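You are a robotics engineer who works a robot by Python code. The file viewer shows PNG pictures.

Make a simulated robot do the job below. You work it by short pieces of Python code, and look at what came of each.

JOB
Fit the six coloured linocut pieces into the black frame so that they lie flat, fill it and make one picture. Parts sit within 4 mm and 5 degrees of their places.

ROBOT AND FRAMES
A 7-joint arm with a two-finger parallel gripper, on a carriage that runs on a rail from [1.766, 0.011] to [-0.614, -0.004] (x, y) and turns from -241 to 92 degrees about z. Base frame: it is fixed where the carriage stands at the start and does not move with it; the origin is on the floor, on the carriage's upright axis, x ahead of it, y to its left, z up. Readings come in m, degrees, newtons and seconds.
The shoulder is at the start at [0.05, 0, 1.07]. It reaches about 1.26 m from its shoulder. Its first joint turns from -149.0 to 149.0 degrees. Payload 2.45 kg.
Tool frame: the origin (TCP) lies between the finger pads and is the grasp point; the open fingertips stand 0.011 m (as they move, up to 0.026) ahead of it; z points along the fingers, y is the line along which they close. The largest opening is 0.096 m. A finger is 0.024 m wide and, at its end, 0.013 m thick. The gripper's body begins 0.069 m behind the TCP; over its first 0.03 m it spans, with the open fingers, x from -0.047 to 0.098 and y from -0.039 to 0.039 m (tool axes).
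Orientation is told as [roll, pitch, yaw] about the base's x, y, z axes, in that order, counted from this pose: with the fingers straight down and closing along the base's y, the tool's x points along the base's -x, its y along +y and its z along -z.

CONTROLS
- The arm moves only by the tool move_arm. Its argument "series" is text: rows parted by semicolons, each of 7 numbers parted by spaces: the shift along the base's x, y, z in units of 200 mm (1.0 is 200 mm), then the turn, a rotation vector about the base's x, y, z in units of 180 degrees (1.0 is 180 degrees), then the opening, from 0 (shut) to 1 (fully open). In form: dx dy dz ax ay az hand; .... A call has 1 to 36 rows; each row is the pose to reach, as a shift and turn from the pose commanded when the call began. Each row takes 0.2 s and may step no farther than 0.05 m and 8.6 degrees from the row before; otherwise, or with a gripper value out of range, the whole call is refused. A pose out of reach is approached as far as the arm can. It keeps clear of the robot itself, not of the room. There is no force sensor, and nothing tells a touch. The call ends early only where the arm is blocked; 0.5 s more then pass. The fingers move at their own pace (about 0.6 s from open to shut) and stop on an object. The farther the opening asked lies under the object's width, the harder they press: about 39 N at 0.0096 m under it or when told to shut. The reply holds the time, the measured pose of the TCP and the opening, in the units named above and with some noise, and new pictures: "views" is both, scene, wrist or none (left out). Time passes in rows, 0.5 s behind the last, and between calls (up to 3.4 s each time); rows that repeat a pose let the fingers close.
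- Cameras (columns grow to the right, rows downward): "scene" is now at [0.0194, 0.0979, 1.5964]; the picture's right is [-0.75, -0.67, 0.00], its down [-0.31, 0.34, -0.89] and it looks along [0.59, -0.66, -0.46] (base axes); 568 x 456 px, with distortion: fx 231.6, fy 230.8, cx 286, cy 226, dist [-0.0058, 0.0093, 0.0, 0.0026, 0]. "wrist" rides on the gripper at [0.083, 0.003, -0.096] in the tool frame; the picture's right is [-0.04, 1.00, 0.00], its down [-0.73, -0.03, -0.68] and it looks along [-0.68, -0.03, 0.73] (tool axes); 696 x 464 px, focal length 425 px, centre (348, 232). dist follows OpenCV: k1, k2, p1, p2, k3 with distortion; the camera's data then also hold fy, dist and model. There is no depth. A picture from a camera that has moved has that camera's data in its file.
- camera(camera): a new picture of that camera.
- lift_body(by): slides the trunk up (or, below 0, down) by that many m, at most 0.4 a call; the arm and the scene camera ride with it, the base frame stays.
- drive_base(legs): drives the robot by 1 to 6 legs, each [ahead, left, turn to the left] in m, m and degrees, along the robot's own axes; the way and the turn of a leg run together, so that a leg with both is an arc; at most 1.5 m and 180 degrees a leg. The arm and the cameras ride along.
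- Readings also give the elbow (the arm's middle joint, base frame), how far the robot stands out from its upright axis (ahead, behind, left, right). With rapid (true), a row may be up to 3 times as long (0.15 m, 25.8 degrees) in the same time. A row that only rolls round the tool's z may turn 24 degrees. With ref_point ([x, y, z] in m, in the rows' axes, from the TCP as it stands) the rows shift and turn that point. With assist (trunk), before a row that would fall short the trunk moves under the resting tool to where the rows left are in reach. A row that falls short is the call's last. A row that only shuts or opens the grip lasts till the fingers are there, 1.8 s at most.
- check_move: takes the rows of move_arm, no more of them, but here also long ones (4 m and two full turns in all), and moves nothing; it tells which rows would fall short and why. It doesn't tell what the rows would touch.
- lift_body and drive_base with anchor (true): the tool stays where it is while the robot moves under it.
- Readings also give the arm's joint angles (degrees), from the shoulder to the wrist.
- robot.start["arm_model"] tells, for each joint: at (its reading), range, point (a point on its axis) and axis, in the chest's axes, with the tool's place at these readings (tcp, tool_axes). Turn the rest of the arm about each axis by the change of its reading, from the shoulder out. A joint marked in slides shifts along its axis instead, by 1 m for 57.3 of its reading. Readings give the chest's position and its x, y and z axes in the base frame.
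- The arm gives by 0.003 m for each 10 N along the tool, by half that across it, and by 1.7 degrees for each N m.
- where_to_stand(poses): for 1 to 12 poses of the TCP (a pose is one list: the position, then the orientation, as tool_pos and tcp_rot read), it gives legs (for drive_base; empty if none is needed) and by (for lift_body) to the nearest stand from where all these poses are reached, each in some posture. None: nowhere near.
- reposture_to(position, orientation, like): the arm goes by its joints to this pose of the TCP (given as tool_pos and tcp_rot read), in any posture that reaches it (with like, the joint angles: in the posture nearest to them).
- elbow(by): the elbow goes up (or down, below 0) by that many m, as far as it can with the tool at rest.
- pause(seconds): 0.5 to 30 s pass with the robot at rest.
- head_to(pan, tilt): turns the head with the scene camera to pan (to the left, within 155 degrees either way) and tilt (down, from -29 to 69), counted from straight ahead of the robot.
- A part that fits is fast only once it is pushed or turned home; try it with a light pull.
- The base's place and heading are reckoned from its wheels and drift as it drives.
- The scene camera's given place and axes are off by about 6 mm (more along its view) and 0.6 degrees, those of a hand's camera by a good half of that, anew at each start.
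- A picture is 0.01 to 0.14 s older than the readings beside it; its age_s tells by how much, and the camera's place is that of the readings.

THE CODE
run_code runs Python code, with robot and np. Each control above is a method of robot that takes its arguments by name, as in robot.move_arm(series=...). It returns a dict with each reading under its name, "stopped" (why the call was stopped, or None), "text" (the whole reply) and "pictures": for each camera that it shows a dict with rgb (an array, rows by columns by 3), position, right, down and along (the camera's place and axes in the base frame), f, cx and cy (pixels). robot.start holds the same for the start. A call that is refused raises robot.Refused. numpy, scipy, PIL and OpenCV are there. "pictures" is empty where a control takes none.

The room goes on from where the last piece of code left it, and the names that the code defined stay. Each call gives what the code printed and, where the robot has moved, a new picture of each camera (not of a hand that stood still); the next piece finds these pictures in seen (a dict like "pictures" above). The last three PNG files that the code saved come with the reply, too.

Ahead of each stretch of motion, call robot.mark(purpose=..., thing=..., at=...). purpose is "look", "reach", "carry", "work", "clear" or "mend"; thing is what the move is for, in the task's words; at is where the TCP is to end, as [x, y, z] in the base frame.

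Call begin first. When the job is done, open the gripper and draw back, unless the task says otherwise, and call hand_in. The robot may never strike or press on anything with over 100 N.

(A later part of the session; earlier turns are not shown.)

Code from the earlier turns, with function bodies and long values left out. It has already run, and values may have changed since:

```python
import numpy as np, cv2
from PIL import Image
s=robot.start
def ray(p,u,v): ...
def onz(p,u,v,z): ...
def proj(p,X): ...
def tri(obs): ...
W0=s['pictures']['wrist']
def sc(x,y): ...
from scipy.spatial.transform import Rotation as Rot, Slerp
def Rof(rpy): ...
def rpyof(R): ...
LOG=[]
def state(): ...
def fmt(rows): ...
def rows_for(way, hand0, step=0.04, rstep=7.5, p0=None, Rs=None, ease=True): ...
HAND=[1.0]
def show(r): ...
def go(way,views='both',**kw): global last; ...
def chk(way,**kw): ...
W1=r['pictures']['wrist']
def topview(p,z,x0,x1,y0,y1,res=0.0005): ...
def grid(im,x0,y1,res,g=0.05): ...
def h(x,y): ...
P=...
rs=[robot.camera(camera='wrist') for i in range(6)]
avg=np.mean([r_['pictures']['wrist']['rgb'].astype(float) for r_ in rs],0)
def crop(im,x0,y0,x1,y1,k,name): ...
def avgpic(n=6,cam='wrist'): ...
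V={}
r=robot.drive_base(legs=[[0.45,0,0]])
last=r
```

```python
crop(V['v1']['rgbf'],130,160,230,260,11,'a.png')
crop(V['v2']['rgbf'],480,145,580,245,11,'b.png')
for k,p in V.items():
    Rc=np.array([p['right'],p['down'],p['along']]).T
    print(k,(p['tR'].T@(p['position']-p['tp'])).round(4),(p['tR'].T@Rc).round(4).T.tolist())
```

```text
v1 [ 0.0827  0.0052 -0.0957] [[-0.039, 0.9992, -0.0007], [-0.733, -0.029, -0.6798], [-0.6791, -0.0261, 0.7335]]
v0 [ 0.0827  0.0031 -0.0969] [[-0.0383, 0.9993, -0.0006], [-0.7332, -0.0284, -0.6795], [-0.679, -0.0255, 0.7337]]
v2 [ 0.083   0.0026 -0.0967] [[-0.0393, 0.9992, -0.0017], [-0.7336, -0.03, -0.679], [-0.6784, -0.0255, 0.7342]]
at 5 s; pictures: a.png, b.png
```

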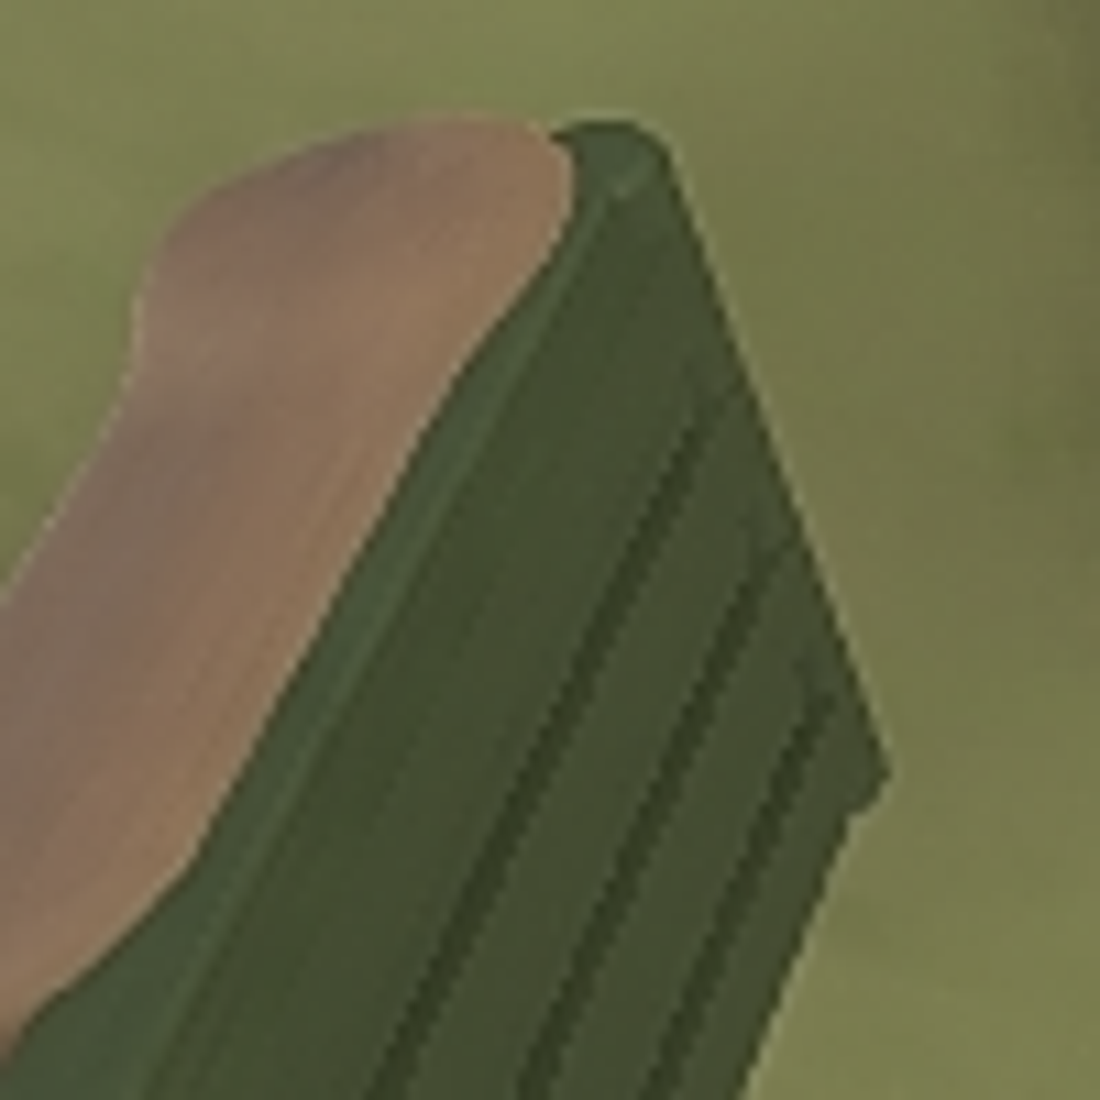

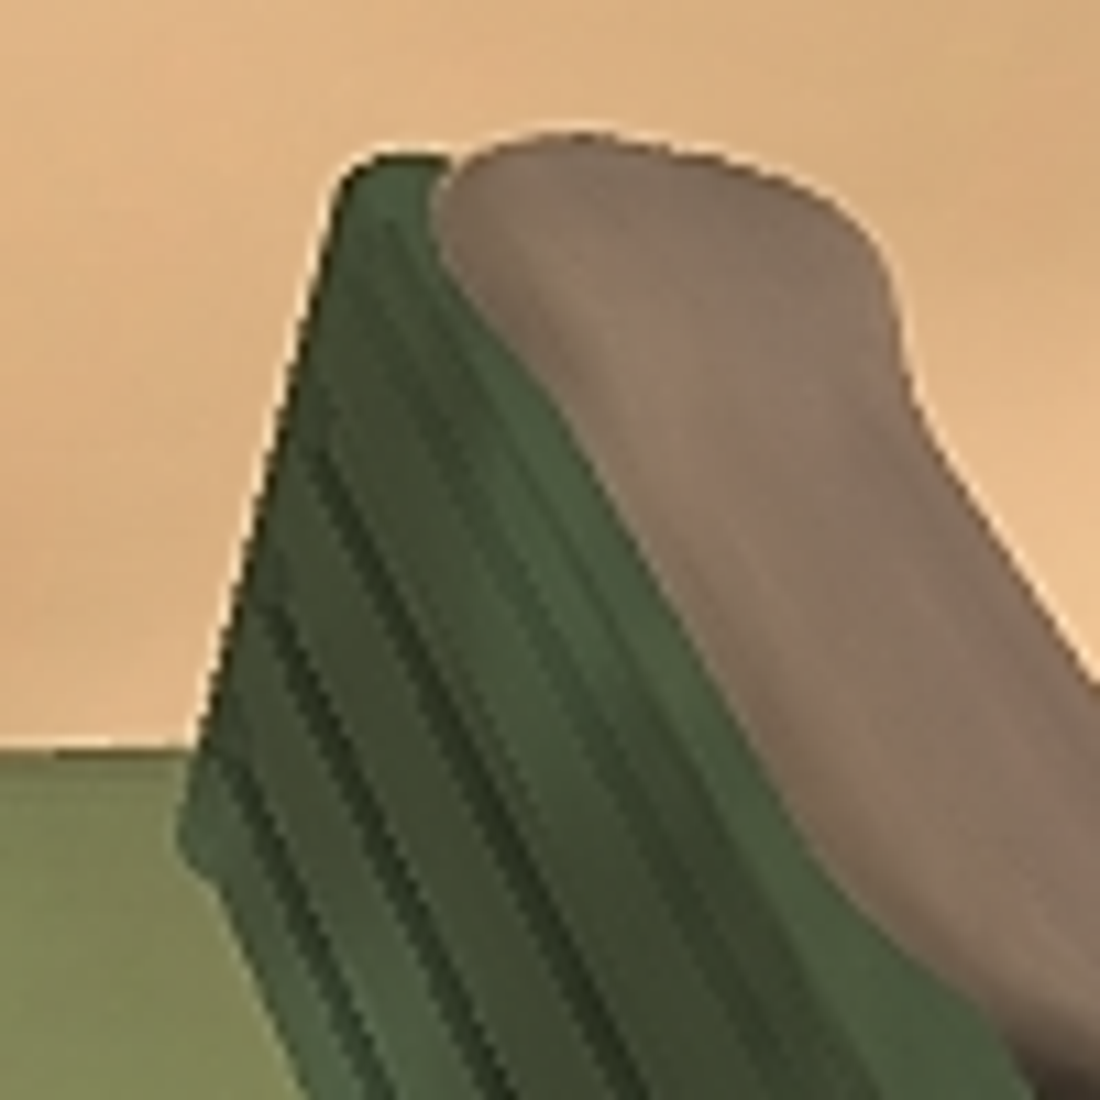

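```python
from scipy.optimize import least_squares
from scipy.ndimage import map_coordinates, gaussian_filter
from matplotlib.path import Path as MPath
```

```text
Traceback (most recent call last):
  File "code8", line 4, in <module>
    from matplotlib.path import Path as MPath
ModuleNotFoundError: No module named 'matplotlib'
at 5 s; pictures: none, as the robot has not moved
```

```python
from scipy.optimize import least_squares
from scipy.ndimage import map_coordinates, gaussian_filter
OUT=dict(
 blue=[(0,0),(2,0),(2,1),(3,1),(3,2),(1,2),(1,1),(0,1)],
 teal=[(2,0),(5,0),(5,1),(4,1),(4,2),(3,2),(3,1),(2,1)],
 purple=[(5,0),(7,0),(7,2),(6,2),(6,3),(5,3)],
 orange=[(4,3),(6,3),(6,2),(7,2),(7,4),(4,4)],
 green=[(0,1),(1,1),(1,2),(3,2),(3,3),(2,3),(2,4),(1,4),(1,3),(0,3)],
 red=[(4,1),(5,1),(5,3),(4,3),(4,4),(2,4),(2,3),(3,3),(3,2),(4,2)])
CELLS=dict(blue=[(0,0),(1,0),(1,1),(2,1)],teal=[(2,0),(3,0),(4,0),(3,1)],purple=[(5,0),(6,0),(5,1),(6,1),(5,2)],
 orange=[(4,3),(5,3),(6,3),(6,2)],green=[(0,1),(0,2),(1,2),(2,2),(1,3)],red=[(4,1),(4,2),(3,2),(3,3),(2,3)])
CEN={k:np.mean(v,0)+.5 for k,v in CELLS.items()}
def R2(a): a=np.radians(a);return np.array([[np.cos(a),-np.sin(a)],[np.sin(a),np.cos(a)]])
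INS={}
for k,P in OUT.items():
    P=np.array(P,float);e=np.roll(P,-1,0)-P;e/=np.linalg.norm(e,axis=1)[:,None];n=np.c_[-e[:,1],e[:,0]];INS[k]=n+np.roll(n,1,0)
def local(k,G): return (np.array(OUT[k],float)-CEN[k])*G['c']+INS[k]*G['g']
G=dict(c=0.030,g=0.0005,zt=0.811,th=0.024,fx=0.782,fy=-0.527,fa=189.5,iw=0.212,ih=0.122,w=0.018,zf=0.828,zfl=0.815,ys=0.030,zy=0.831,
       mx=0,my=0,mz=0,ma=0,mb=0,mc=0,dx=0,dy=0,da=0)
def setp(n,x,y,a): G[n+'.x']=x;G[n+'.y']=y;G[n+'.a']=a
def fromcorners(k,pts):
    A=local(k,G)[list(pts)];B=np.array(list(pts.values()));a=A-A.mean(0);b=B-B.mean(0)
    th=np.degrees(np.arctan2((a[:,0]*b[:,1]-a[:,1]*b[:,0]).sum(),(a*b).sum()));t=B.mean(0)-R2(th)@A.mean(0);return t[0],t[1],th
def zz(v,x,y): return onz(V[v],*h(x,y),0.835)[:2]
setp('blue0',*fromcorners('blue',{0:zz('v1',743,145),1:zz('v1',743,269),4:zz('v1',862,321)}))
setp('purple0',*fromcorners('purple',{0:zz('v1',499,466),1:zz('v1',588,505),2:zz('v1',641,446)}))
setp('green0',*fromcorners('green',{0:zz('v1',1280,215),1:zz('v1',1280,215),9:zz('v1',1254,334)}))
setp('green0',*fromcorners('green',{1:zz('v1',1282,215),0:zz('v1',1337,228),9:zz('v1',1254,334),3:zz('v1',1125,249)}))
setp('orange0',*fromcorners('orange',{5:zz('v2',731,39),4:zz('v2',722,247),3:zz('v2',592,245)}))
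setp('teal0',*fromcorners('teal',{0:zz('v2',749,368),1:zz('v2',797,485),4:zz('v2',886,424)}))
setp('red0',*fromcorners('red',{6:zz('v2',526,376),5:zz('v2',551,338),4:zz('v2',652,390),1:zz('v2',613,511)}))
print({k:round(v,4) for k,v in G.items() if '.' in k})
for k in ['v0','v1']: V[k]['pre']=True
for k in V: V[k]['objs']=[n+'0' for n in OUT]
def campose(vn,G):
    p=V[vn];Rc=np.array([p['right'],p['down'],p['along']],float).T
    if '_Rc' not in p:
        U,_,Wt=np.linalg.svd(Rc);p['_Rc']=U@Wt
    Rc=p['_Rc'];o=np.array(p['position'],float)
    o=o+Rc@np.array([G['mx'],G['my'],G['mz']]);Rc=Rc@Rot.from_rotvec(np.radians([G['ma'],G['mb'],G['mc']])).as_matrix()
    if vn+':x' in G:
        o=o+np.array([G[vn+':x'],G[vn+':y'],G[vn+':z']]);Rc=Rot.from_rotvec(np.radians([G[vn+':a'],G[vn+':b'],G[vn+':c']])).as_matrix()@Rc
    if p.get('pre'):
        Rz=np.eye(3);Rz[:2,:2]=R2(G['da']);c0=np.array([0.75,-0.6,0]);o=Rz@(o-c0)+c0+[G['dx'],G['dy'],0];Rc=Rz@Rc
    return o,Rc
def cam(vn,G_=None):
    o,Rc=campose(vn,G_ or G);p=V[vn]
    return dict(position=o,right=Rc[:,0],down=Rc[:,1],along=Rc[:,2],f=p['f'],cx=p['cx']+CXO,cy=p['cy']+CXO,rgb=p['rgb'])
CXO=-0.5
def pj(o,Rc,X,f=424.6):
    c=(X-o)@Rc;return np.c_[348+CXO+f*c[:,0]/c[:,2],232+CXO+f*c[:,1]/c[:,2]]
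def kind(n): return n.rstrip('0123456789hHf')if not n.startswith('xx') else n
def kind(n):
    for k in OUT:
        if n.startswith(k): return k
def prism(n,G):
    # returns bottom and top outlines (N,3); suffix 0: on table, f: in frame, h: free 6 dof
    k=kind(n);L=local(k,G);suf=n[len(k)]
    if suf=='h':
        R=Rot.from_euler('xyz',[G[n+'.r'],G[n+'.p'],G[n+'.a']],degrees=True).as_matrix();t=np.array([G[n+'.x'],G[n+'.y'],G[n+'.z']])
        return np.c_[L,np.full(len(L),-G['th'])]@R.T+t,np.c_[L,np.zeros(len(L))]@R.T+t
    P=L@R2(G[n+'.a']).T+[G[n+'.x'],G[n+'.y']];z=G['zt'] if suf=='0' else G['zfl']
    return np.c_[P,np.full(len(P),z)],np.c_[P,np.full(len(P),z+G['th'])]
def frect(G,x0,y0,x1,y1,z):
    P=np.array([[x0,y0],[x1,y0],[x1,y1],[x0,y1]])@R2(G['fa']).T+[G['fx'],G['fy']];return np.c_[P,np.full(4,z)]
def loops(vn,G):
    L={}
    a,b,w=G['iw']/2,G['ih']/2,G['w']
    L['fo_t']=frect(G,-a-w,-b-w,a+w,b+w,G['zf']);L['fo_b']=frect(G,-a-w,-b-w,a+w,b+w,G['zt'])
    L['fi_t']=frect(G,-a,-b,a,b,G['zf']);L['fi_b']=frect(G,-a,-b,a,b,G['zfl'])
    c=G['c'];e=(c-G['ys'])/2
    L['y_t']=frect(G,-3.5*c+e,c+e,-2.5*c-e,2*c-e,G['zy']);L['y_b']=frect(G,-3.5*c+e,c+e,-2.5*c-e,2*c-e,G['zfl'])
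    for n in V[vn]['objs']: L[n+'_b'],L[n+'_t']=prism(n,G)
    return L
def inpoly(P,Q):
    x,y=Q[:,0],Q[:,1];ins=np.zeros(len(Q),bool)
    for i in range(len(P)):
        a,b=P[i],P[(i+1)%len(P)]
        ins^=((a[1]>y)!=(b[1]>y))&(x<(b[0]-a[0])*(y-a[1])/(b[1]-a[1]+1e-15)+a[0])
    return ins
def shrink(P,d):
    e=np.roll(P,-1,0)-P;e/=np.linalg.norm(e,axis=1)[:,None];n=np.c_[-e[:,1],e[:,0]];return P+(n+np.roll(n,1,0))*d
def hidden(o,X,L,vn):
    d=o-X;d/=np.linalg.norm(d,axis=1)[:,None];ts=np.r_[np.arange(0.0003,0.004,0.0004),np.arange(0.004,0.12,0.0015)]
    Q=(X[:,None]+d[:,None]*ts[None,:,None]).reshape(-1,3);H=np.zeros(len(Q),bool);e=5e-5
    for n in V[vn]['objs']+['y']:
        zb,zt=L[n+'_b'][:,2].mean(),L[n+'_t'][:,2].mean()
        m=(Q[:,2]>zb)&(Q[:,2]<zt-(0.0008 if n!='y' and n[len(kind(n))]=='h' else e))
        if m.any(): H[np.where(m)[0][inpoly(shrink(L[n+'_t'][:,:2],e),Q[m])]]=True
    m=Q[:,2]<L['fo_t'][0,2]-e
    if m.any(): H[np.where(m)[0][inpoly(shrink(L['fo_t'][:,:2],e),Q[m])&~inpoly(shrink(L['fi_t'][:,:2],-e),Q[m])]]=True
    return H.reshape(len(X),-1).any(1)
OPENMASK=np.zeros((464,696),np.uint8)
for P in [[(138,178),(160,166),(192,166),(215,232),(170,340),(215,420),(240,408),(450,406),(490,415),(535,330),(492,222),(508,156),(535,152),(565,165),(610,248),(660,255),(678,290),(620,370),(580,440),(696,460),(0,464),(120,440),(35,310),(45,275),(95,262)]]:
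    cv2.fillPoly(OPENMASK,[np.array(P,np.int32)],1)
for k in V: V[k]['mask']=OPENMASK
def measure(vn,G,rng=4,skip=('fi_b','y_b'),step=3.0,thr=6):
    p=V[vn];o,Rc=campose(vn,G);L=loops(vn,G)
    if '_im' not in p: p['_im']=np.sqrt(np.clip(p['rgbf'],0,255)/255)*255*0+p['rgbf']
    im=p['_im'];M=[]
    for ln,P in L.items():
        if ln in skip or ln in p.get('skip',()): continue
        for i in range(len(P)):
            if (ln,i) in p.get('skip',()): continue
            A,B=P[i],P[(i+1)%len(P)]
            if min(((np.array([A,B])-o)@Rc)[:,2])<0.03: continue
            uv=pj(o,Rc,np.array([A,B]));ln_px=np.linalg.norm(uv[1]-uv[0])
            if ln_px<10: continue
            n=int(min(60,ln_px/step));mg=min(0.3,3.5/ln_px);t=np.linspace(mg,1-mg,n);X=A+(B-A)*t[:,None];q=pj(o,Rc,X)
            ok=(q[:,0]>6)&(q[:,0]<689)&(q[:,1]>6)&(q[:,1]<457)
            if not ok.any(): continue
            t,X,q=t[ok],X[ok],q[ok];ok=p['mask'][q[:,1].astype(int),q[:,0].astype(int)]==0
            if not ok.any(): continue
            t,X,q=t[ok],X[ok],q[ok];ok=~hidden(o,X,L,vn)
            if not ok.any(): continue
            t,X,q=t[ok],X[ok],q[ok]
            e=(uv[1]-uv[0])/ln_px;nn=np.array([-e[1],e[0]]);ss=np.arange(-rng-1,rng+1.01,0.25)
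            S=q[:,None,None]+ss[None,:,None,None]*nn+np.array([-1,0,1.])[None,None,:,None]*e
            pr=np.stack([map_coordinates(im[...,c],[S[...,1],S[...,0]],order=1,mode='nearest').mean(2) for c in range(3)],-1)
            gr=np.linalg.norm(pr[:,4:]-pr[:,:-4],axis=2);gr=gaussian_filter(gr,(0,1.5));s2=ss[2:-2]
            sc_=gr*np.exp(-0.5*(s2/(rng*0.8))**2)
            for j in range(len(t)):
                k=sc_[j].argmax()
                while 0<k<len(s2)-1 and gr[j,k+1]>gr[j,k]: k+=1
                while 0<k<len(s2)-1 and gr[j,k-1]>gr[j,k]: k-=1
                if k==0 or k==len(s2)-1 or gr[j,k]<thr: continue
                a,b,c=gr[j,k-1:k+2];off=s2[k]+0.25*0.5*(a-c)/(a-2*b+c-1e-9)
                M.append((ln,i,t[j],*(q[j]+off*nn),*nn))
    return M
def pack(M):
    D={}
    for m in M: D.setdefault(m[0],[]).append(m[1:])
    return {k:np.array(v) for k,v in D.items()}
def vres(vn,D,G,split=False):
    o,Rc=campose(vn,G);L=loops(vn,G);out={}
    for ln,a in D.items():
        P=L[ln];i=a[:,0].astype(int);X=P[i]+(P[(i+1)%len(P)]-P[i])*a[:,1:2]
        out[ln]=((pj(o,Rc,X)-a[:,2:4])*a[:,4:6]).sum(1)
    return out if split else (np.concatenate(list(out.values())) if out else np.zeros(0))
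def isang(k): return k in('fa','ma','mb','mc','da') or k[-2:] in('.a','.r','.p',':a',':b',':c')
PRI=dict(mx=(0,.003),my=(0,.003),mz=(0,.003),ma=(0,.35),mb=(0,.35),mc=(0,.35),dx=(0,.008),dy=(0,.005),da=(0,.4))
MEAS={}
def fit(views,keys,rngs=(4,2.5),extra=None,verbose=True,remeasure=None):
    for rng in rngs:
        for v in views:
            if remeasure is None or v in remeasure or v not in MEAS: MEAS[v]=pack(measure(v,G,rng))
        scl=np.array([0.1 if isang(k) else 0.001 for k in keys]);x0=np.array([G[k] for k in keys],float)
        def parts(x):
            g=dict(G);g.update(zip(keys,x0+x*scl));return g
        def rob(r): return np.sign(r)*np.sqrt(np.log1p((r/0.5)**2))*0.5/1.0
        def pri(g):
            pr=[]
            for k in keys:
                if k in PRI: pr.append((g[k]-PRI[k][0])/PRI[k][1])
                elif ':' in k: pr.append(g[k]/(VS[1] if isang(k) else VS[0]))
            if extra: pr+=list(extra(g))
            return np.array(pr)
        def f(x):
            g=parts(x);return np.concatenate([rob(vres(v,MEAS[v],g)) for v in views]+[pri(g),x*1e-3])
        def jac(x):
            g=parts(x);base=[rob(vres(v,MEAS[v],g)) for v in views];p0=pri(g);cols=[]
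            for j,k in enumerate(keys):
                g2=dict(g);g2[k]+=scl[j]*1e-3;col=[]
                for v,b in zip(views,base):
                    dep=(k.split(':')[0]==v) if ':' in k else ((k.split('.')[0]+'_t' in MEAS[v] or k.split('.')[0]+'_b' in MEAS[v]) if '.' in k else True)
                    col.append((rob(vres(v,MEAS[v],g2))-b)*1e3 if dep else np.zeros(len(b)))
                e=np.zeros(len(x));e[j]=1e-3
                cols.append(np.concatenate(col+[(pri(g2)-p0)*1e3,e]))
            return np.array(cols).T
        r=least_squares(f,np.zeros(len(keys)),jac=jac,max_nfev=25,ftol=1e-5)
        G.update(zip(keys,x0+r.x*scl))
    sd=np.sqrt(np.diag(np.linalg.inv(r.jac.T@r.jac)))*scl
    if verbose:
        print('; '.join(('%s %.2f(%.2f)'%(k,G[k],d) if isang(k) else '%s %.1f(%.1f)'%(k,G[k]*1e3,d*1e3)) for k,d in zip(keys,sd) if ':' not in k))
        print({v:(len(vres(v,MEAS[v],G)),round(float(np.median(abs(vres(v,MEAS[v],G)))),2)) for v in views})
VS=[0.0004,0.06]
def draw(vn,name,k=2,box=None):
    p=V[vn];o,Rc=campose(vn,G);L=loops(vn,G);x0,y0,x1,y1=box or (0,0,696,464)
    im=cv2.resize(p['rgb'][y0:y1,x0:x1],None,fx=k,fy=k,interpolation=cv2.INTER_CUBIC)
    for ln,P in L.items():
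        for i in range(len(P)):
            A,B=P[i],P[(i+1)%len(P)]
            if min(((np.array([A,B])-o)@Rc)[:,2])<0.03: continue
            X=A+(B-A)*np.linspace(0,1,int(np.linalg.norm(B-A)/0.002)+2)[:,None];X=X[~hidden(o,X,L,vn)]
            for q in (pj(o,Rc,X)-[x0,y0]+.5)*k-.5:
                if abs(q).max()<5000: cv2.circle(im,(int(round(q[0])),int(round(q[1]))),1,(0,255,255) if ln.endswith('t') else (255,0,255),-1)
    Image.fromarray(im).save(name)
for v,n in zip(['v0','v1','v2'],'abc'): draw(v,n+'.png')
```

```text
{'blue0.x': np.float64(0.4902), 'blue0.y': np.float64(-0.673), 'blue0.a': np.float64(-0.703), 'purple0.x': np.float64(0.6078), 'purple0.y': np.float64(-0.7968), 'purple0.a': np.float64(53.0867), 'green0.x': np.float64(0.5277), 'green0.y': np.float64(-0.4833), 'green0.a': np.float64(-104.492), 'orange0.x': np.float64(0.902), 'orange0.y': np.float64(-0.7339), 'orange0.a': np.float64(-3.9647), 'teal0.x': np.float64(1.046), 'teal0.y': np.float64(-0.6678), 'teal0.a': np.float64(16.7577), 'red0.x': np.float64(1.0468), 'red0.y': np.float64(-0.7836), 'red0.a': np.float64(52.5743)}
at 5 s; pictures: a.png, b.png, c.png
```

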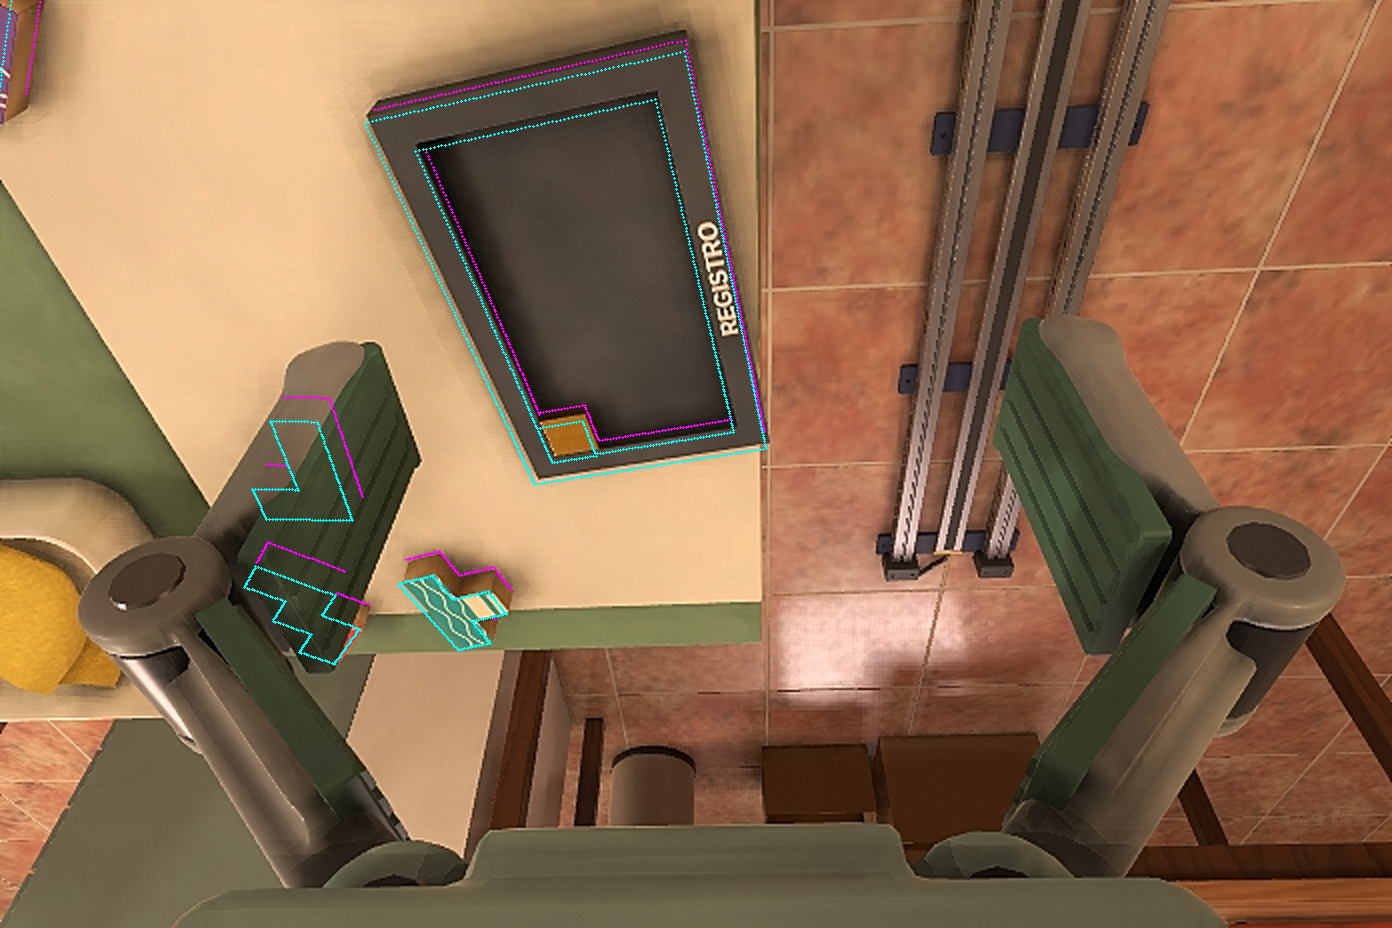

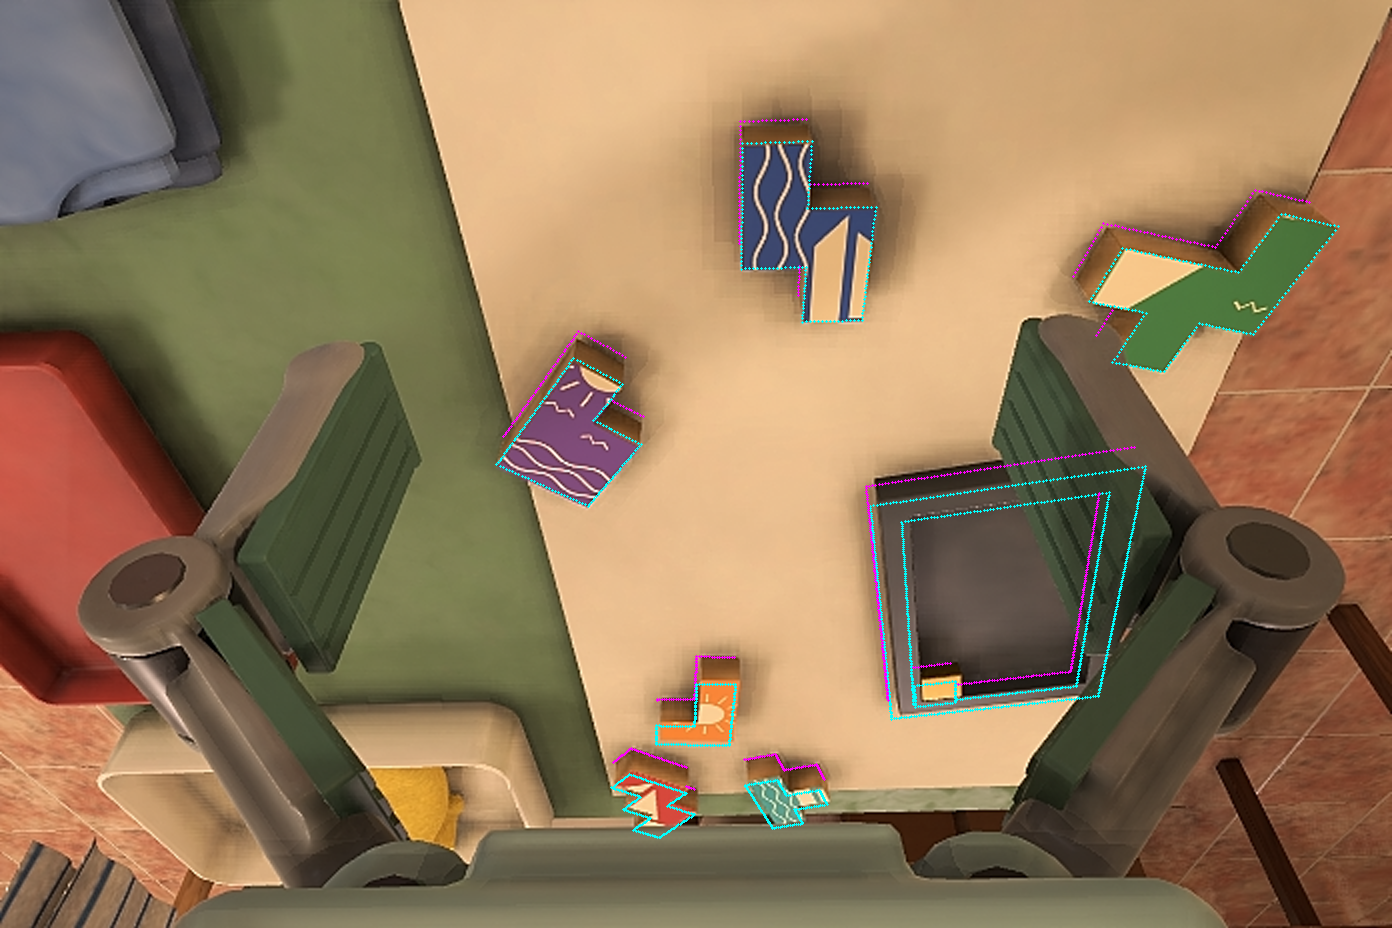

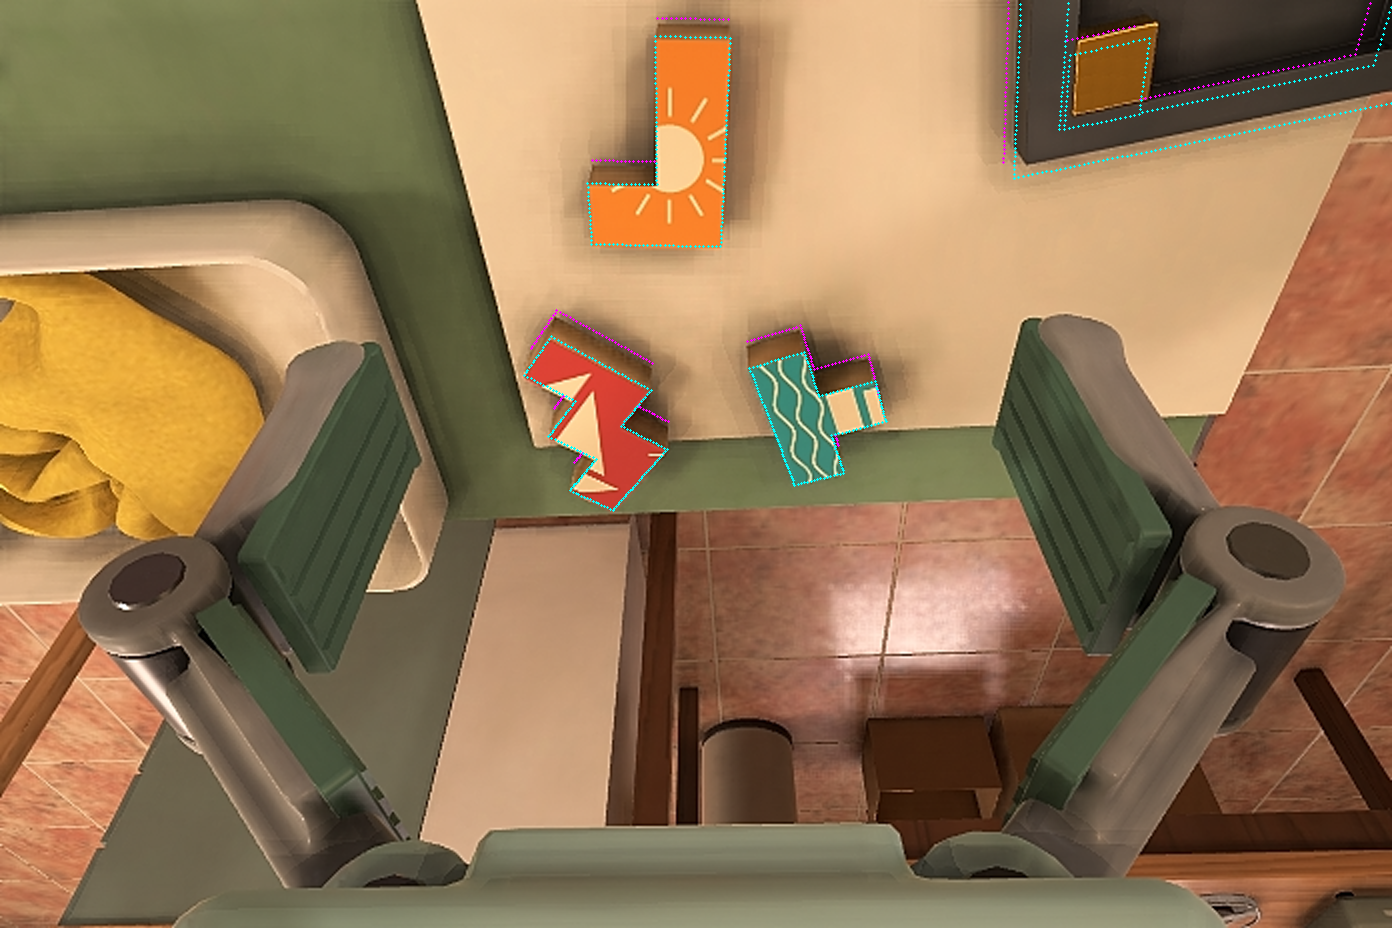

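```python
import time
def addview(v):
    for c in 'xyzabc': G.setdefault(v+':'+c,0.0)
    return [v+':'+c for c in 'xyzabc']
G.update(th=0.018,zt=0.815,zf=0.831,zfl=0.819,zy=0.833,fx=0.779,fy=-0.5255)
pk=lambda *ns:[n+'.'+c for n in ns for c in 'xya']
ALL0=[n+'0' for n in OUT]
geo=['c','g','zt','th','fx','fy','fa','iw','ih','w','zf','ys','zy']
mount=['mx','my','mz','ma','mb','mc']
t0=time.time()
vk=sum([addview(v) for v in ['v0','v1','v2']],[])
fit(['v0','v1','v2'],geo+mount+['dx','dy','da']+pk(*ALL0)+vk,rngs=(5,4,3,2))
print(time.time()-t0)
for v,n in zip(['v0','v1','v2'],'abc'): draw(v,n+'.png')
```

```text
c 30.1(0.1); g 0.4(0.1); zt 811.7(3.2); th 21.2(0.2); fx 778.0(3.1); fy -525.8(3.2); fa 189.53(0.17); iw 211.0(0.7); ih 121.1(0.4); w 17.5(0.1); zf 831.5(3.2); ys 29.8(0.2); zy 831.3(3.2); mx 1.2(3.0); my 0.9(3.0); mz 0.2(3.0); ma -0.12(0.07); mb -0.31(0.11); mc 0.13(0.11); dx 0.2(1.3); dy 0.1(1.1); da -0.04(0.11); blue0.x 494.7(3.1); blue0.y -673.1(3.2); blue0.a -0.90(0.31); teal0.x 1050.1(3.3); teal0.y -669.2(3.2); teal0.a 17.07(0.38); purple0.x 614.3(3.1); purple0.y -800.0(3.2); purple0.a 52.58(0.35); orange0.x 905.4(3.1); orange0.y -734.7(3.1); orange0.a -4.26(0.26); green0.x 533.2(3.2); green0.y -482.3(3.3); green0.a -105.01(0.27); red0.x 1051.5(3.3); red0.y -786.0(3.2); red0.a 52.87(0.32)
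{'v0': (621, 0.15), 'v1': (759, 0.17), 'v2': (556, 0.13)}
7.361756324768066
at 5 s; pictures: a.png, b.png, c.png
```

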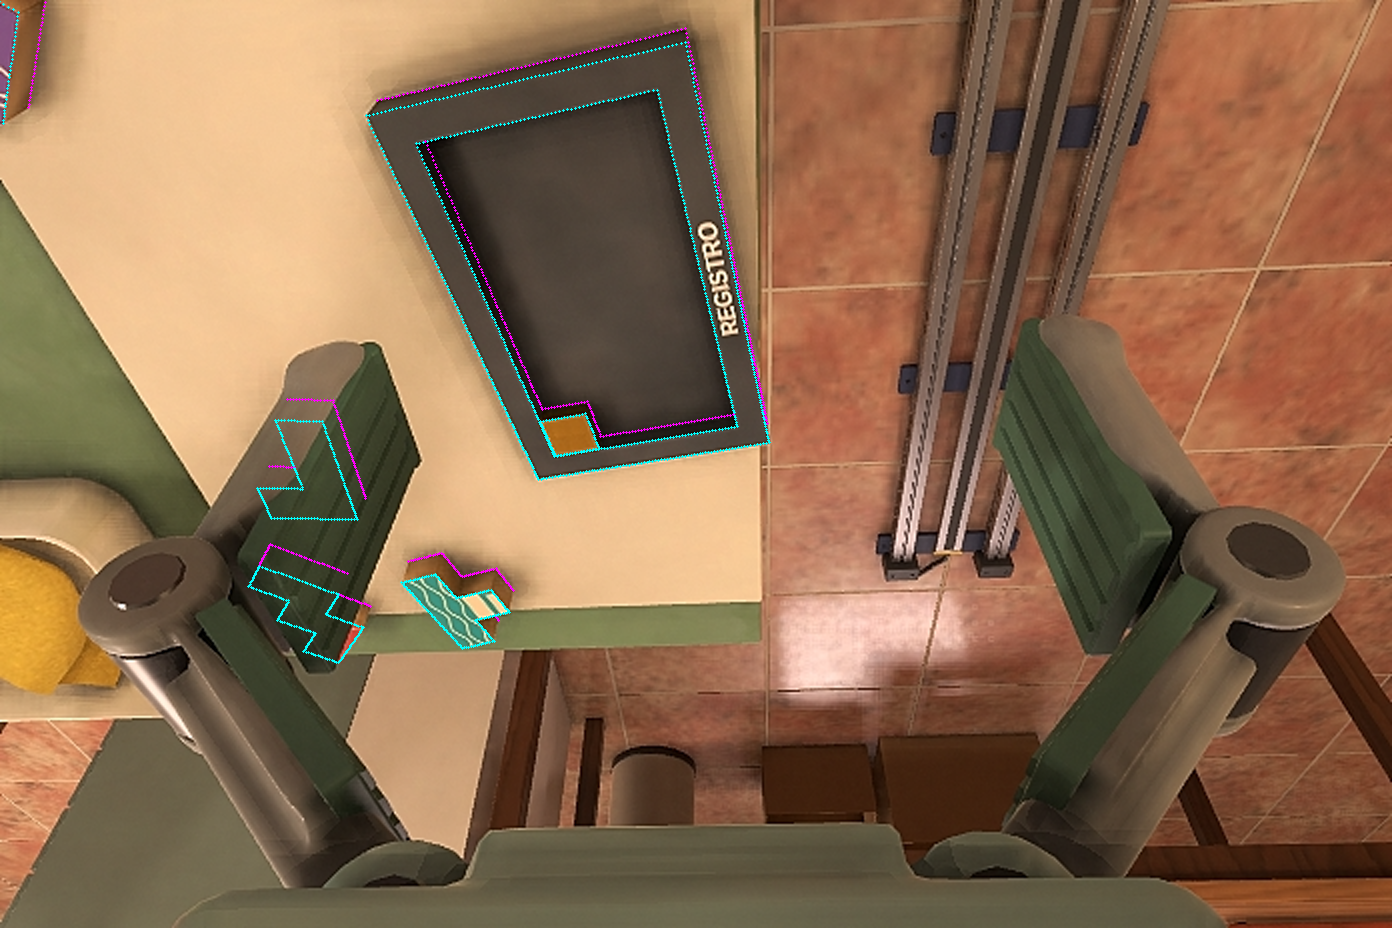

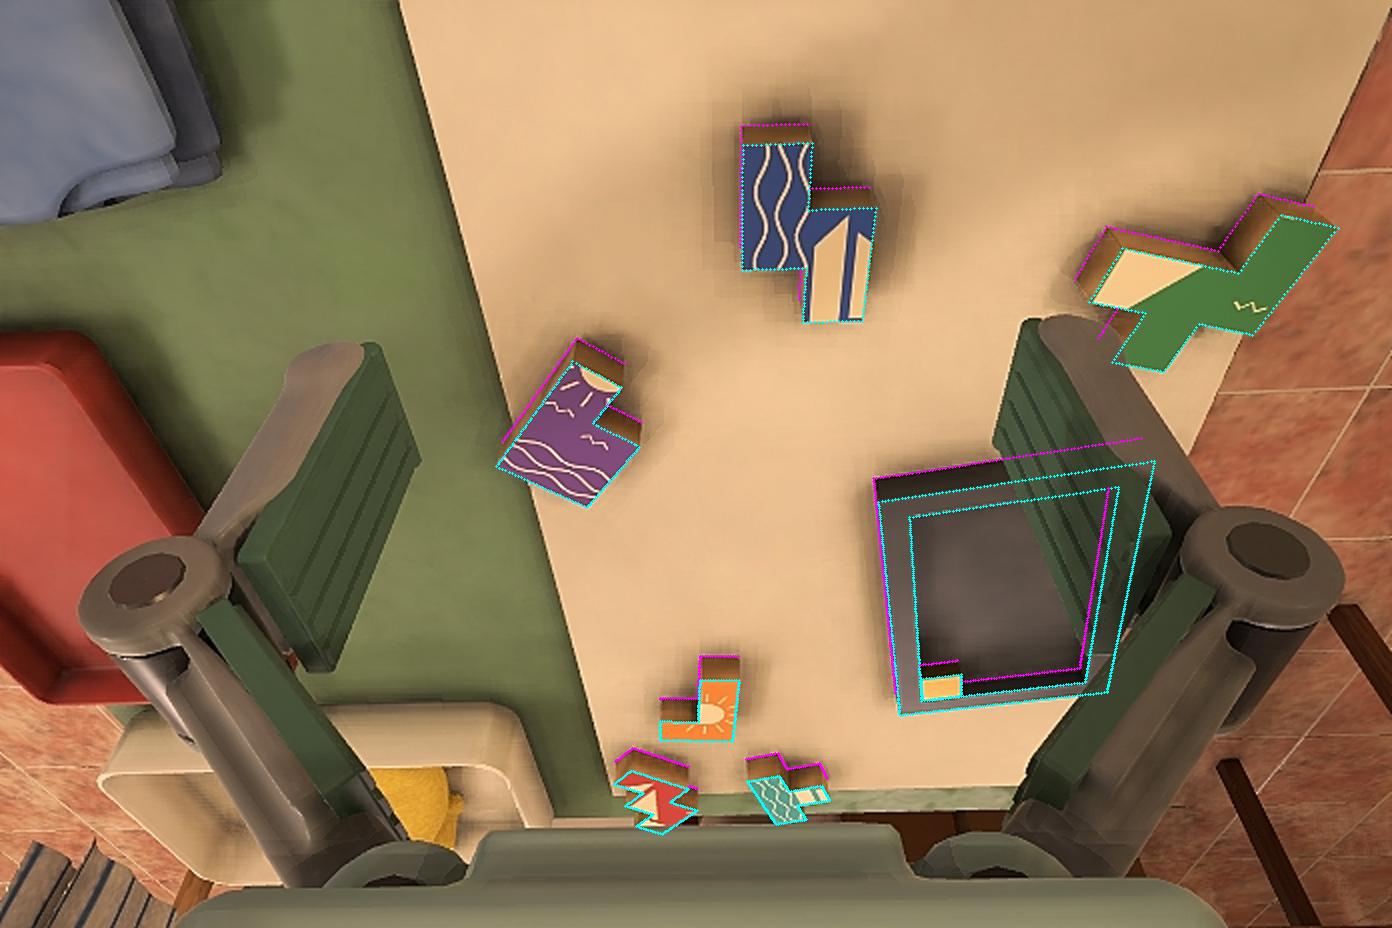

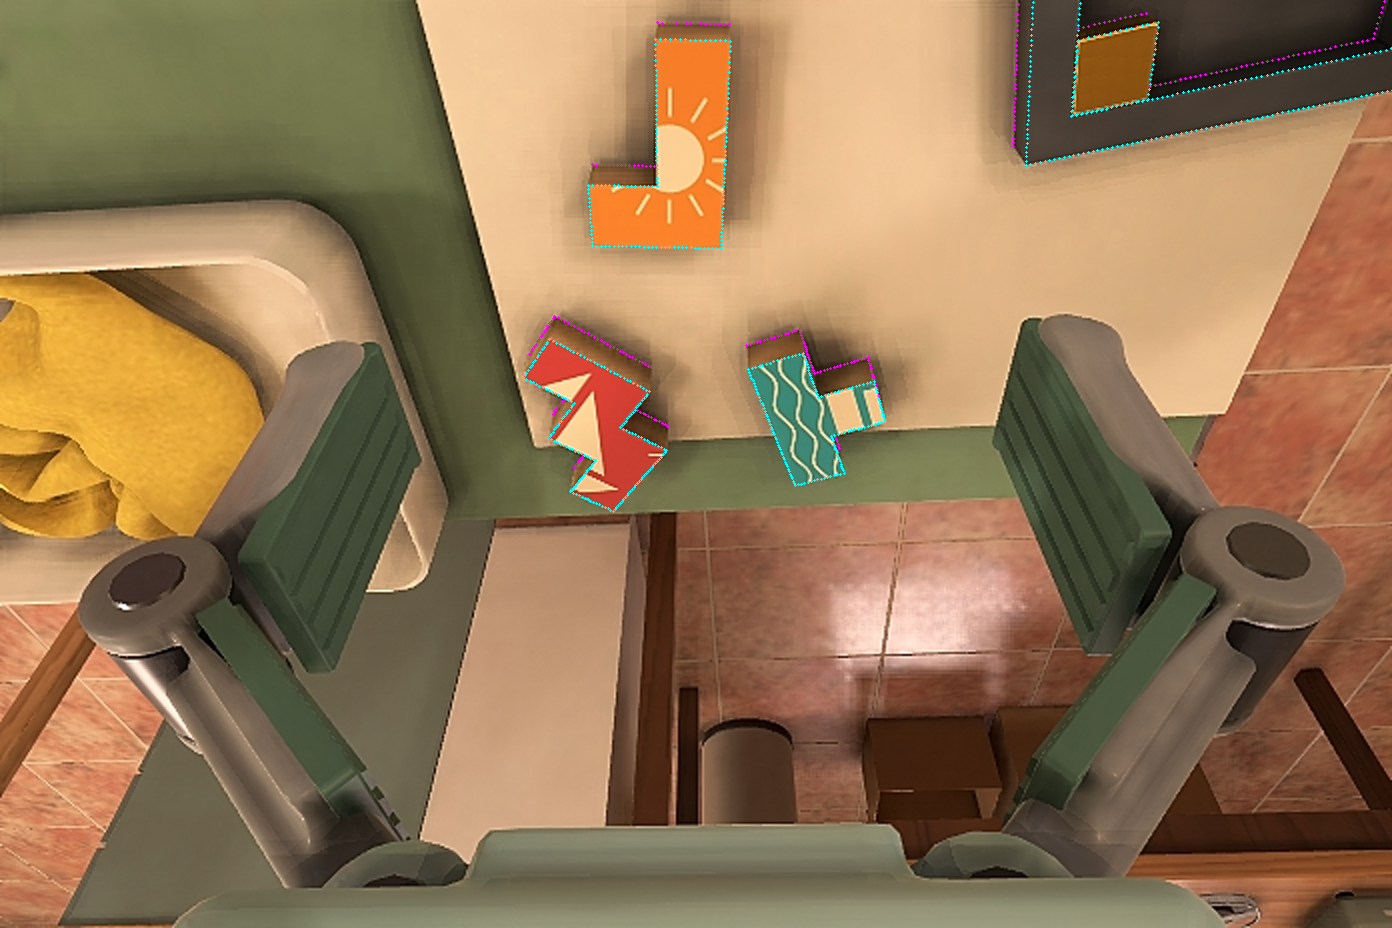

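```python
# nominal mount from the readings
TC=np.array([0.0829,0.0031,-0.0964]);RC=np.mean([p['tR'].T@p['_Rc'] for p in V.values()],0);U,_,Wt=np.linalg.svd(RC);RC=U@Wt
def mountpose(G): return TC+RC@np.array([G['mx'],G['my'],G['mz']]),RC@Rot.from_rotvec(np.radians([G['ma'],G['mb'],G['mc']])).as_matrix()
def toolray(u,v,G):
    o,R=mountpose(G);return o,R@np.array([(u-348-CXO)/424.6,(v-232-CXO)/424.6,1])
def ony(u,v,y,G):
    o,d=toolray(u,v,G);return o+d*(y-o[1])/d[1]
def cc(x0,y0,k,x,y): return x0+(x+.5)/k-.5,y0+(y+.5)/k-.5
Lp=[cc(130,160,11,668,150),cc(130,160,11,890,775)];Rp=[cc(480,145,11,342,180),cc(480,145,11,178,840)]
g=dict(G);g.update(mx=0,my=0,mz=0)
for q in Lp: print('L',ony(*q,-0.048,g).round(4))
for q in Rp: print('R',ony(*q,0.048,g).round(4))
# frame floor
for v in ['v0','v1','v2']:
    pass
im=V['v2']['rgbf'][0:90,490:696]*2.2
Image.fromarray(np.clip(im,0,255).astype(np.uint8)).resize((206*6,90*6),Image.BICUBIC).save('a.png')
im=V['v1']['rgbf'][300:370,440:560]*2
Image.fromarray(np.clip(im,0,255).astype(np.uint8)).resize((120*10,70*10),Image.BICUBIC).save('b.png')
draw('v1','c.png',10,(440,300,560,370))
```

```text
L [ 0.0104 -0.048   0.0099]
L [-0.013  -0.048   0.0097]
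R [0.0107 0.048  0.0098]
R [-0.0126  0.048   0.0094]
at 5 s; pictures: a.png, b.png, c.png
```

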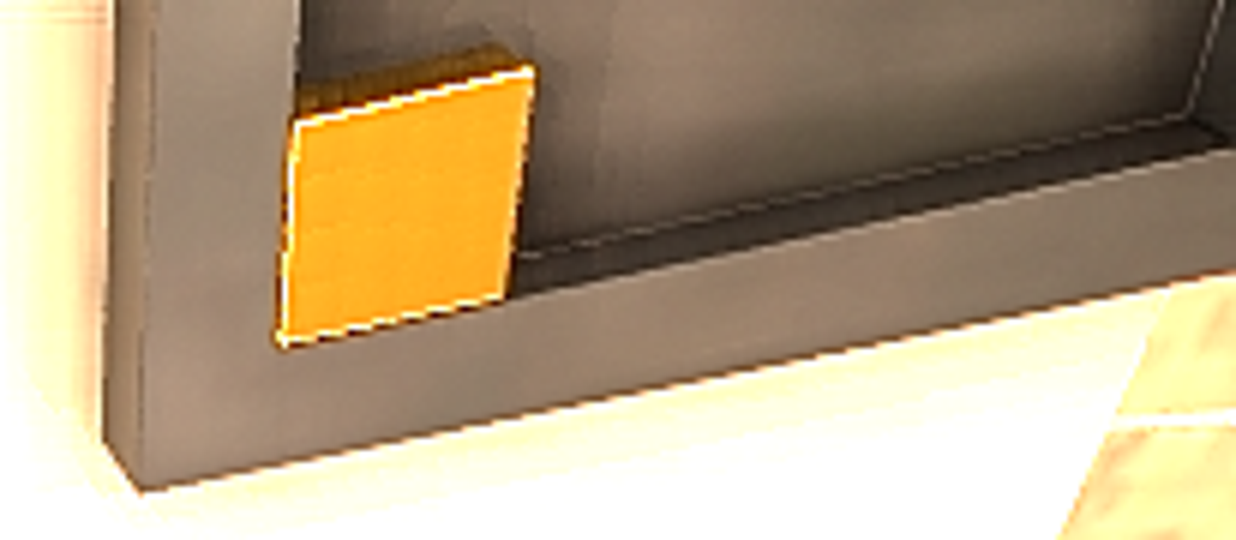

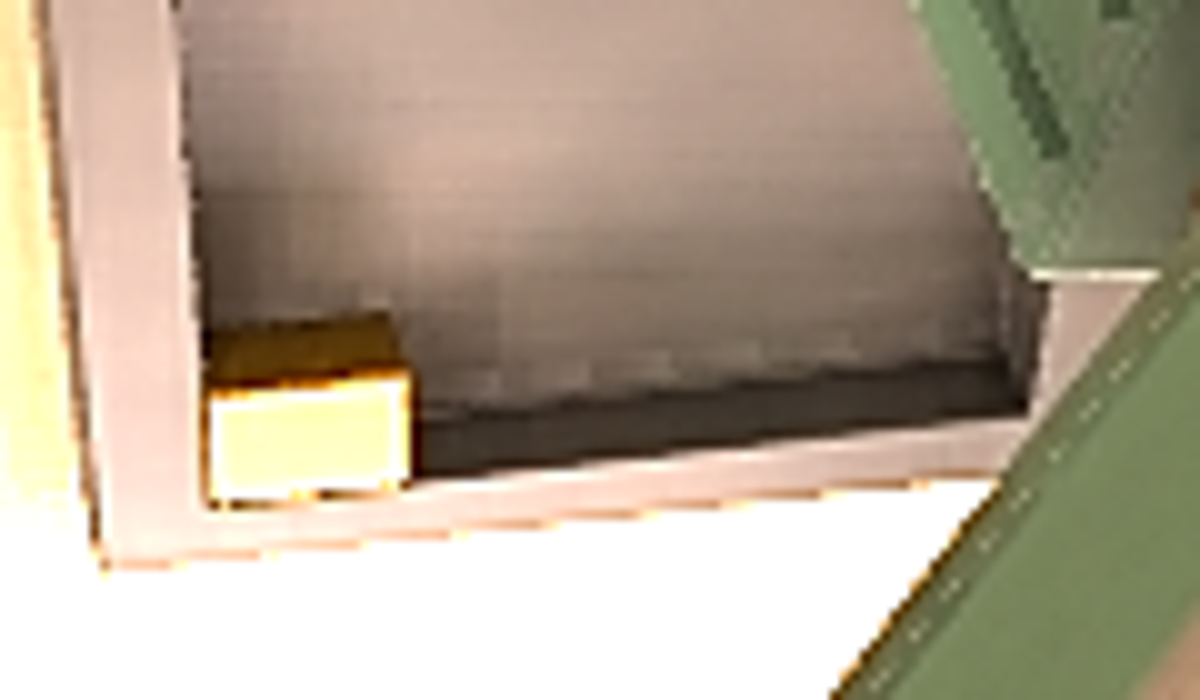

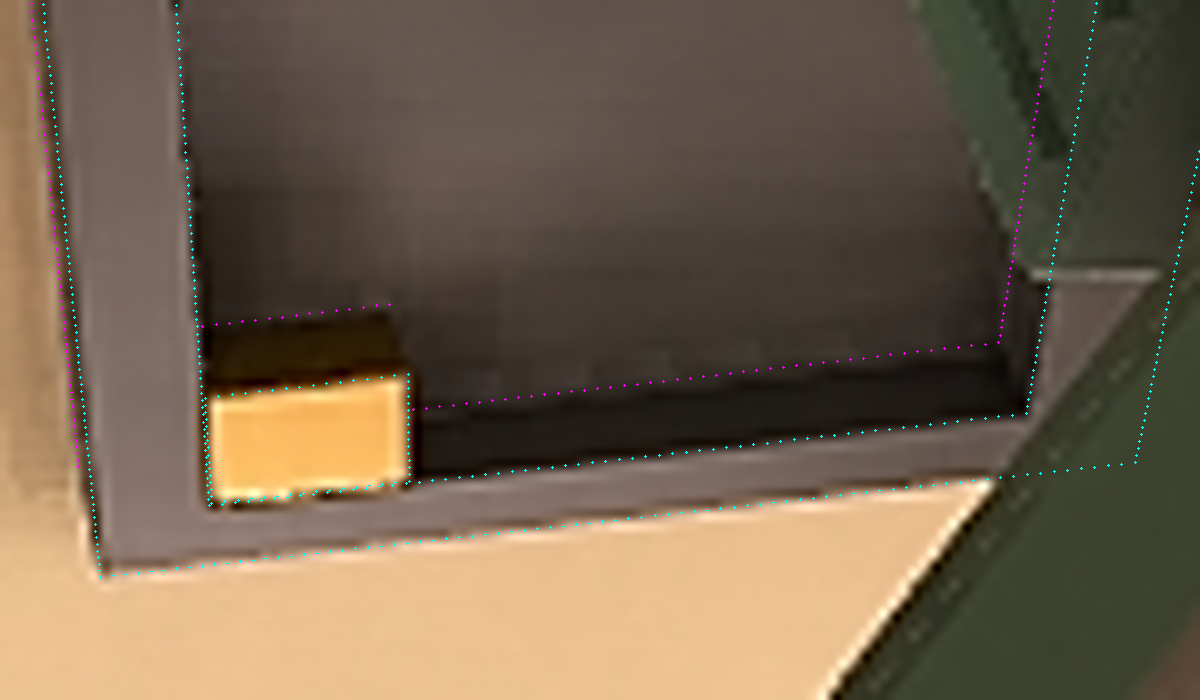

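```python
m0=RC.T@np.array([0.0011,0,0.0008])
for k,v in zip(['mx','my','mz'],m0): PRI[k]=(v,0.0007);G[k]=v
G['zfl']=0.821
VIEWS=['v0','v1','v2']
def allfit(objs,rngs=(2,),rem=(),more=()):
    fit(VIEWS,geo+mount+['dx','dy','da']+pk(*objs)+list(more)+sum([addview(v) for v in VIEWS],[]),rngs=rngs,remeasure=rem)
allfit(ALL0);G['zfl']=G['zf']-0.0105
def toolof(p):
    Rc=np.array([p['right'],p['down'],p['along']],float).T;U,_,Wt=np.linalg.svd(Rc);R=U@Wt@RC.T
    return np.array(p['position'])-R@TC,R
CUR=list(toolof(V['v2']));YAW=[rpyof(CUR[1])[2]]
def unwrap(a,ref): return ref+(a-ref+180)%360-180
def path(way,start=None):
    # way: (pos, yaw, hand, step[, nmin]); yaw is not wrapped
    p0,Rs=start or CUR;rp=rpyof(Rs);p=p0.copy();e=np.array([rp[0],rp[1],unwrap(rp[2],YAW[0])]);h=HAND[0];rows=[]
    for w in way:
        q=np.array(w[0],float);E=np.array(w[1],float) if np.ndim(w[1]) else np.array([0,0,w[1]],float);hh=w[2]
        n=max(w[4] if len(w)>4 else 1,int(np.ceil(max(np.linalg.norm(q-p)/w[3],np.linalg.norm(E-e)/8.3)-1e-9)))
        for i in range(1,n+1):
            t=i/n;rv=Rot.from_matrix(Rof(e+(E-e)*t)@Rs.T).as_rotvec()/np.pi
            rows.append(list((p+(q-p)*t-p0)/0.2)+list(rv)+[h+(hh-h)*t])
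        p,e,h=q,E,hh
    return rows
def mv(way,start=None,check=False):
    global last
    rows=path(way,start)
    if check: print(len(rows),robot.check_move(series=fmt(rows))['text']);return
    r=robot.move_arm(series=fmt(rows),views='wrist');last=r;HAND[0]=way[-1][2];LOG.append(r)
    CUR[:]=toolof(r['pictures']['wrist']);y=way[-1][1];y=y[2] if np.ndim(y) else y;YAW[0]=unwrap(rpyof(CUR[1])[2],y)
    print('rows',len(rows),'t',r['t'],'stopped',r['stopped'],'width',r['gripper_width'],'joints',r['joint angles'])
    print(' at',CUR[0].round(4),rpyof(CUR[1]).round(2),'err mm',((CUR[0]-way[-1][0])*1e3).round(1),'read',r['tool_pos'],r['tcp_rot'])
    return r
def gpoint(n,cell):
    k=kind(n);return np.array([G[n+'.x'],G[n+'.y']])+R2(G[n+'.a'])@((np.array(cell)-CEN[k])*G['c'])
print(CUR[0],rpyof(CUR[1]))
xy=gpoint('orange0',(6.42,3.0));ztop=G['zt']+G['th']
tgt=[*xy,ztop+0.019+0.022];print(tgt)
robot.mark(purpose='reach',thing='orange linocut piece',at=[*xy,ztop+0.012])
mid=CUR[0]+(np.array(tgt)-CUR[0])*0.85;mid[:2]=xy
r=mv([(mid,G['orange0.a'],0.78,0.045),(tgt,G['orange0.a'],0.78,0.02)])
V['v3']=avgpic();V['v3']['objs']=list(ALL0)
draw('v3','a.png')
```

```text
c 30.1(0.1); g 0.4(0.1); zt 810.4(1.3); th 21.2(0.2); fx 776.0(1.1); fy -526.9(1.2); fa 189.53(0.17); iw 211.0(0.7); ih 121.1(0.4); w 17.5(0.1); zf 830.3(1.3); ys 29.8(0.2); zy 830.0(1.3); mx 0.0(0.7); my -1.3(0.7); mz -0.1(0.7); ma -0.12(0.07); mb -0.31(0.11); mc 0.13(0.11); dx 0.2(1.3); dy 0.1(1.1); da -0.04(0.11); blue0.x 492.8(1.2); blue0.y -674.2(1.4); blue0.a -0.90(0.31); teal0.x 1048.2(1.5); teal0.y -670.3(1.3); teal0.a 17.07(0.38); purple0.x 612.3(1.1); purple0.y -801.1(1.2); purple0.a 52.58(0.35); orange0.x 903.4(1.1); orange0.y -735.7(1.1); orange0.a -4.26(0.26); green0.x 531.3(1.3); green0.y -483.4(1.6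); green0.a -105.01(0.27); red0.x 1049.5(1.5); red0.y -787.1(1.3); red0.a 52.87(0.32)
{'v0': (621, 0.15), 'v1': (759, 0.17), 'v2': (556, 0.13)}
[ 0.83181546 -0.72118973  1.091652  ] [ 0.04249166  0.03161613 -0.52655039]
[np.float64(0.9229657602661024), np.float64(-0.7447227353359642), np.float64(0.8726517505942678)]
rows 7 t 7.3 stopped None width 0.0746 joints [60.1, 91.2, 11.4, 11.4, -0.1, -91.2, -56.3]
 at [ 0.9247 -0.7435  0.872 ] [-0.11  0.15 -4.31] err mm [ 1.7  1.2 -0.7] read [0.9244, -0.744, 0.8711] [0.1, 0.2, -4.2]
at 7 s; pictures: scene, wrist, a.png
```

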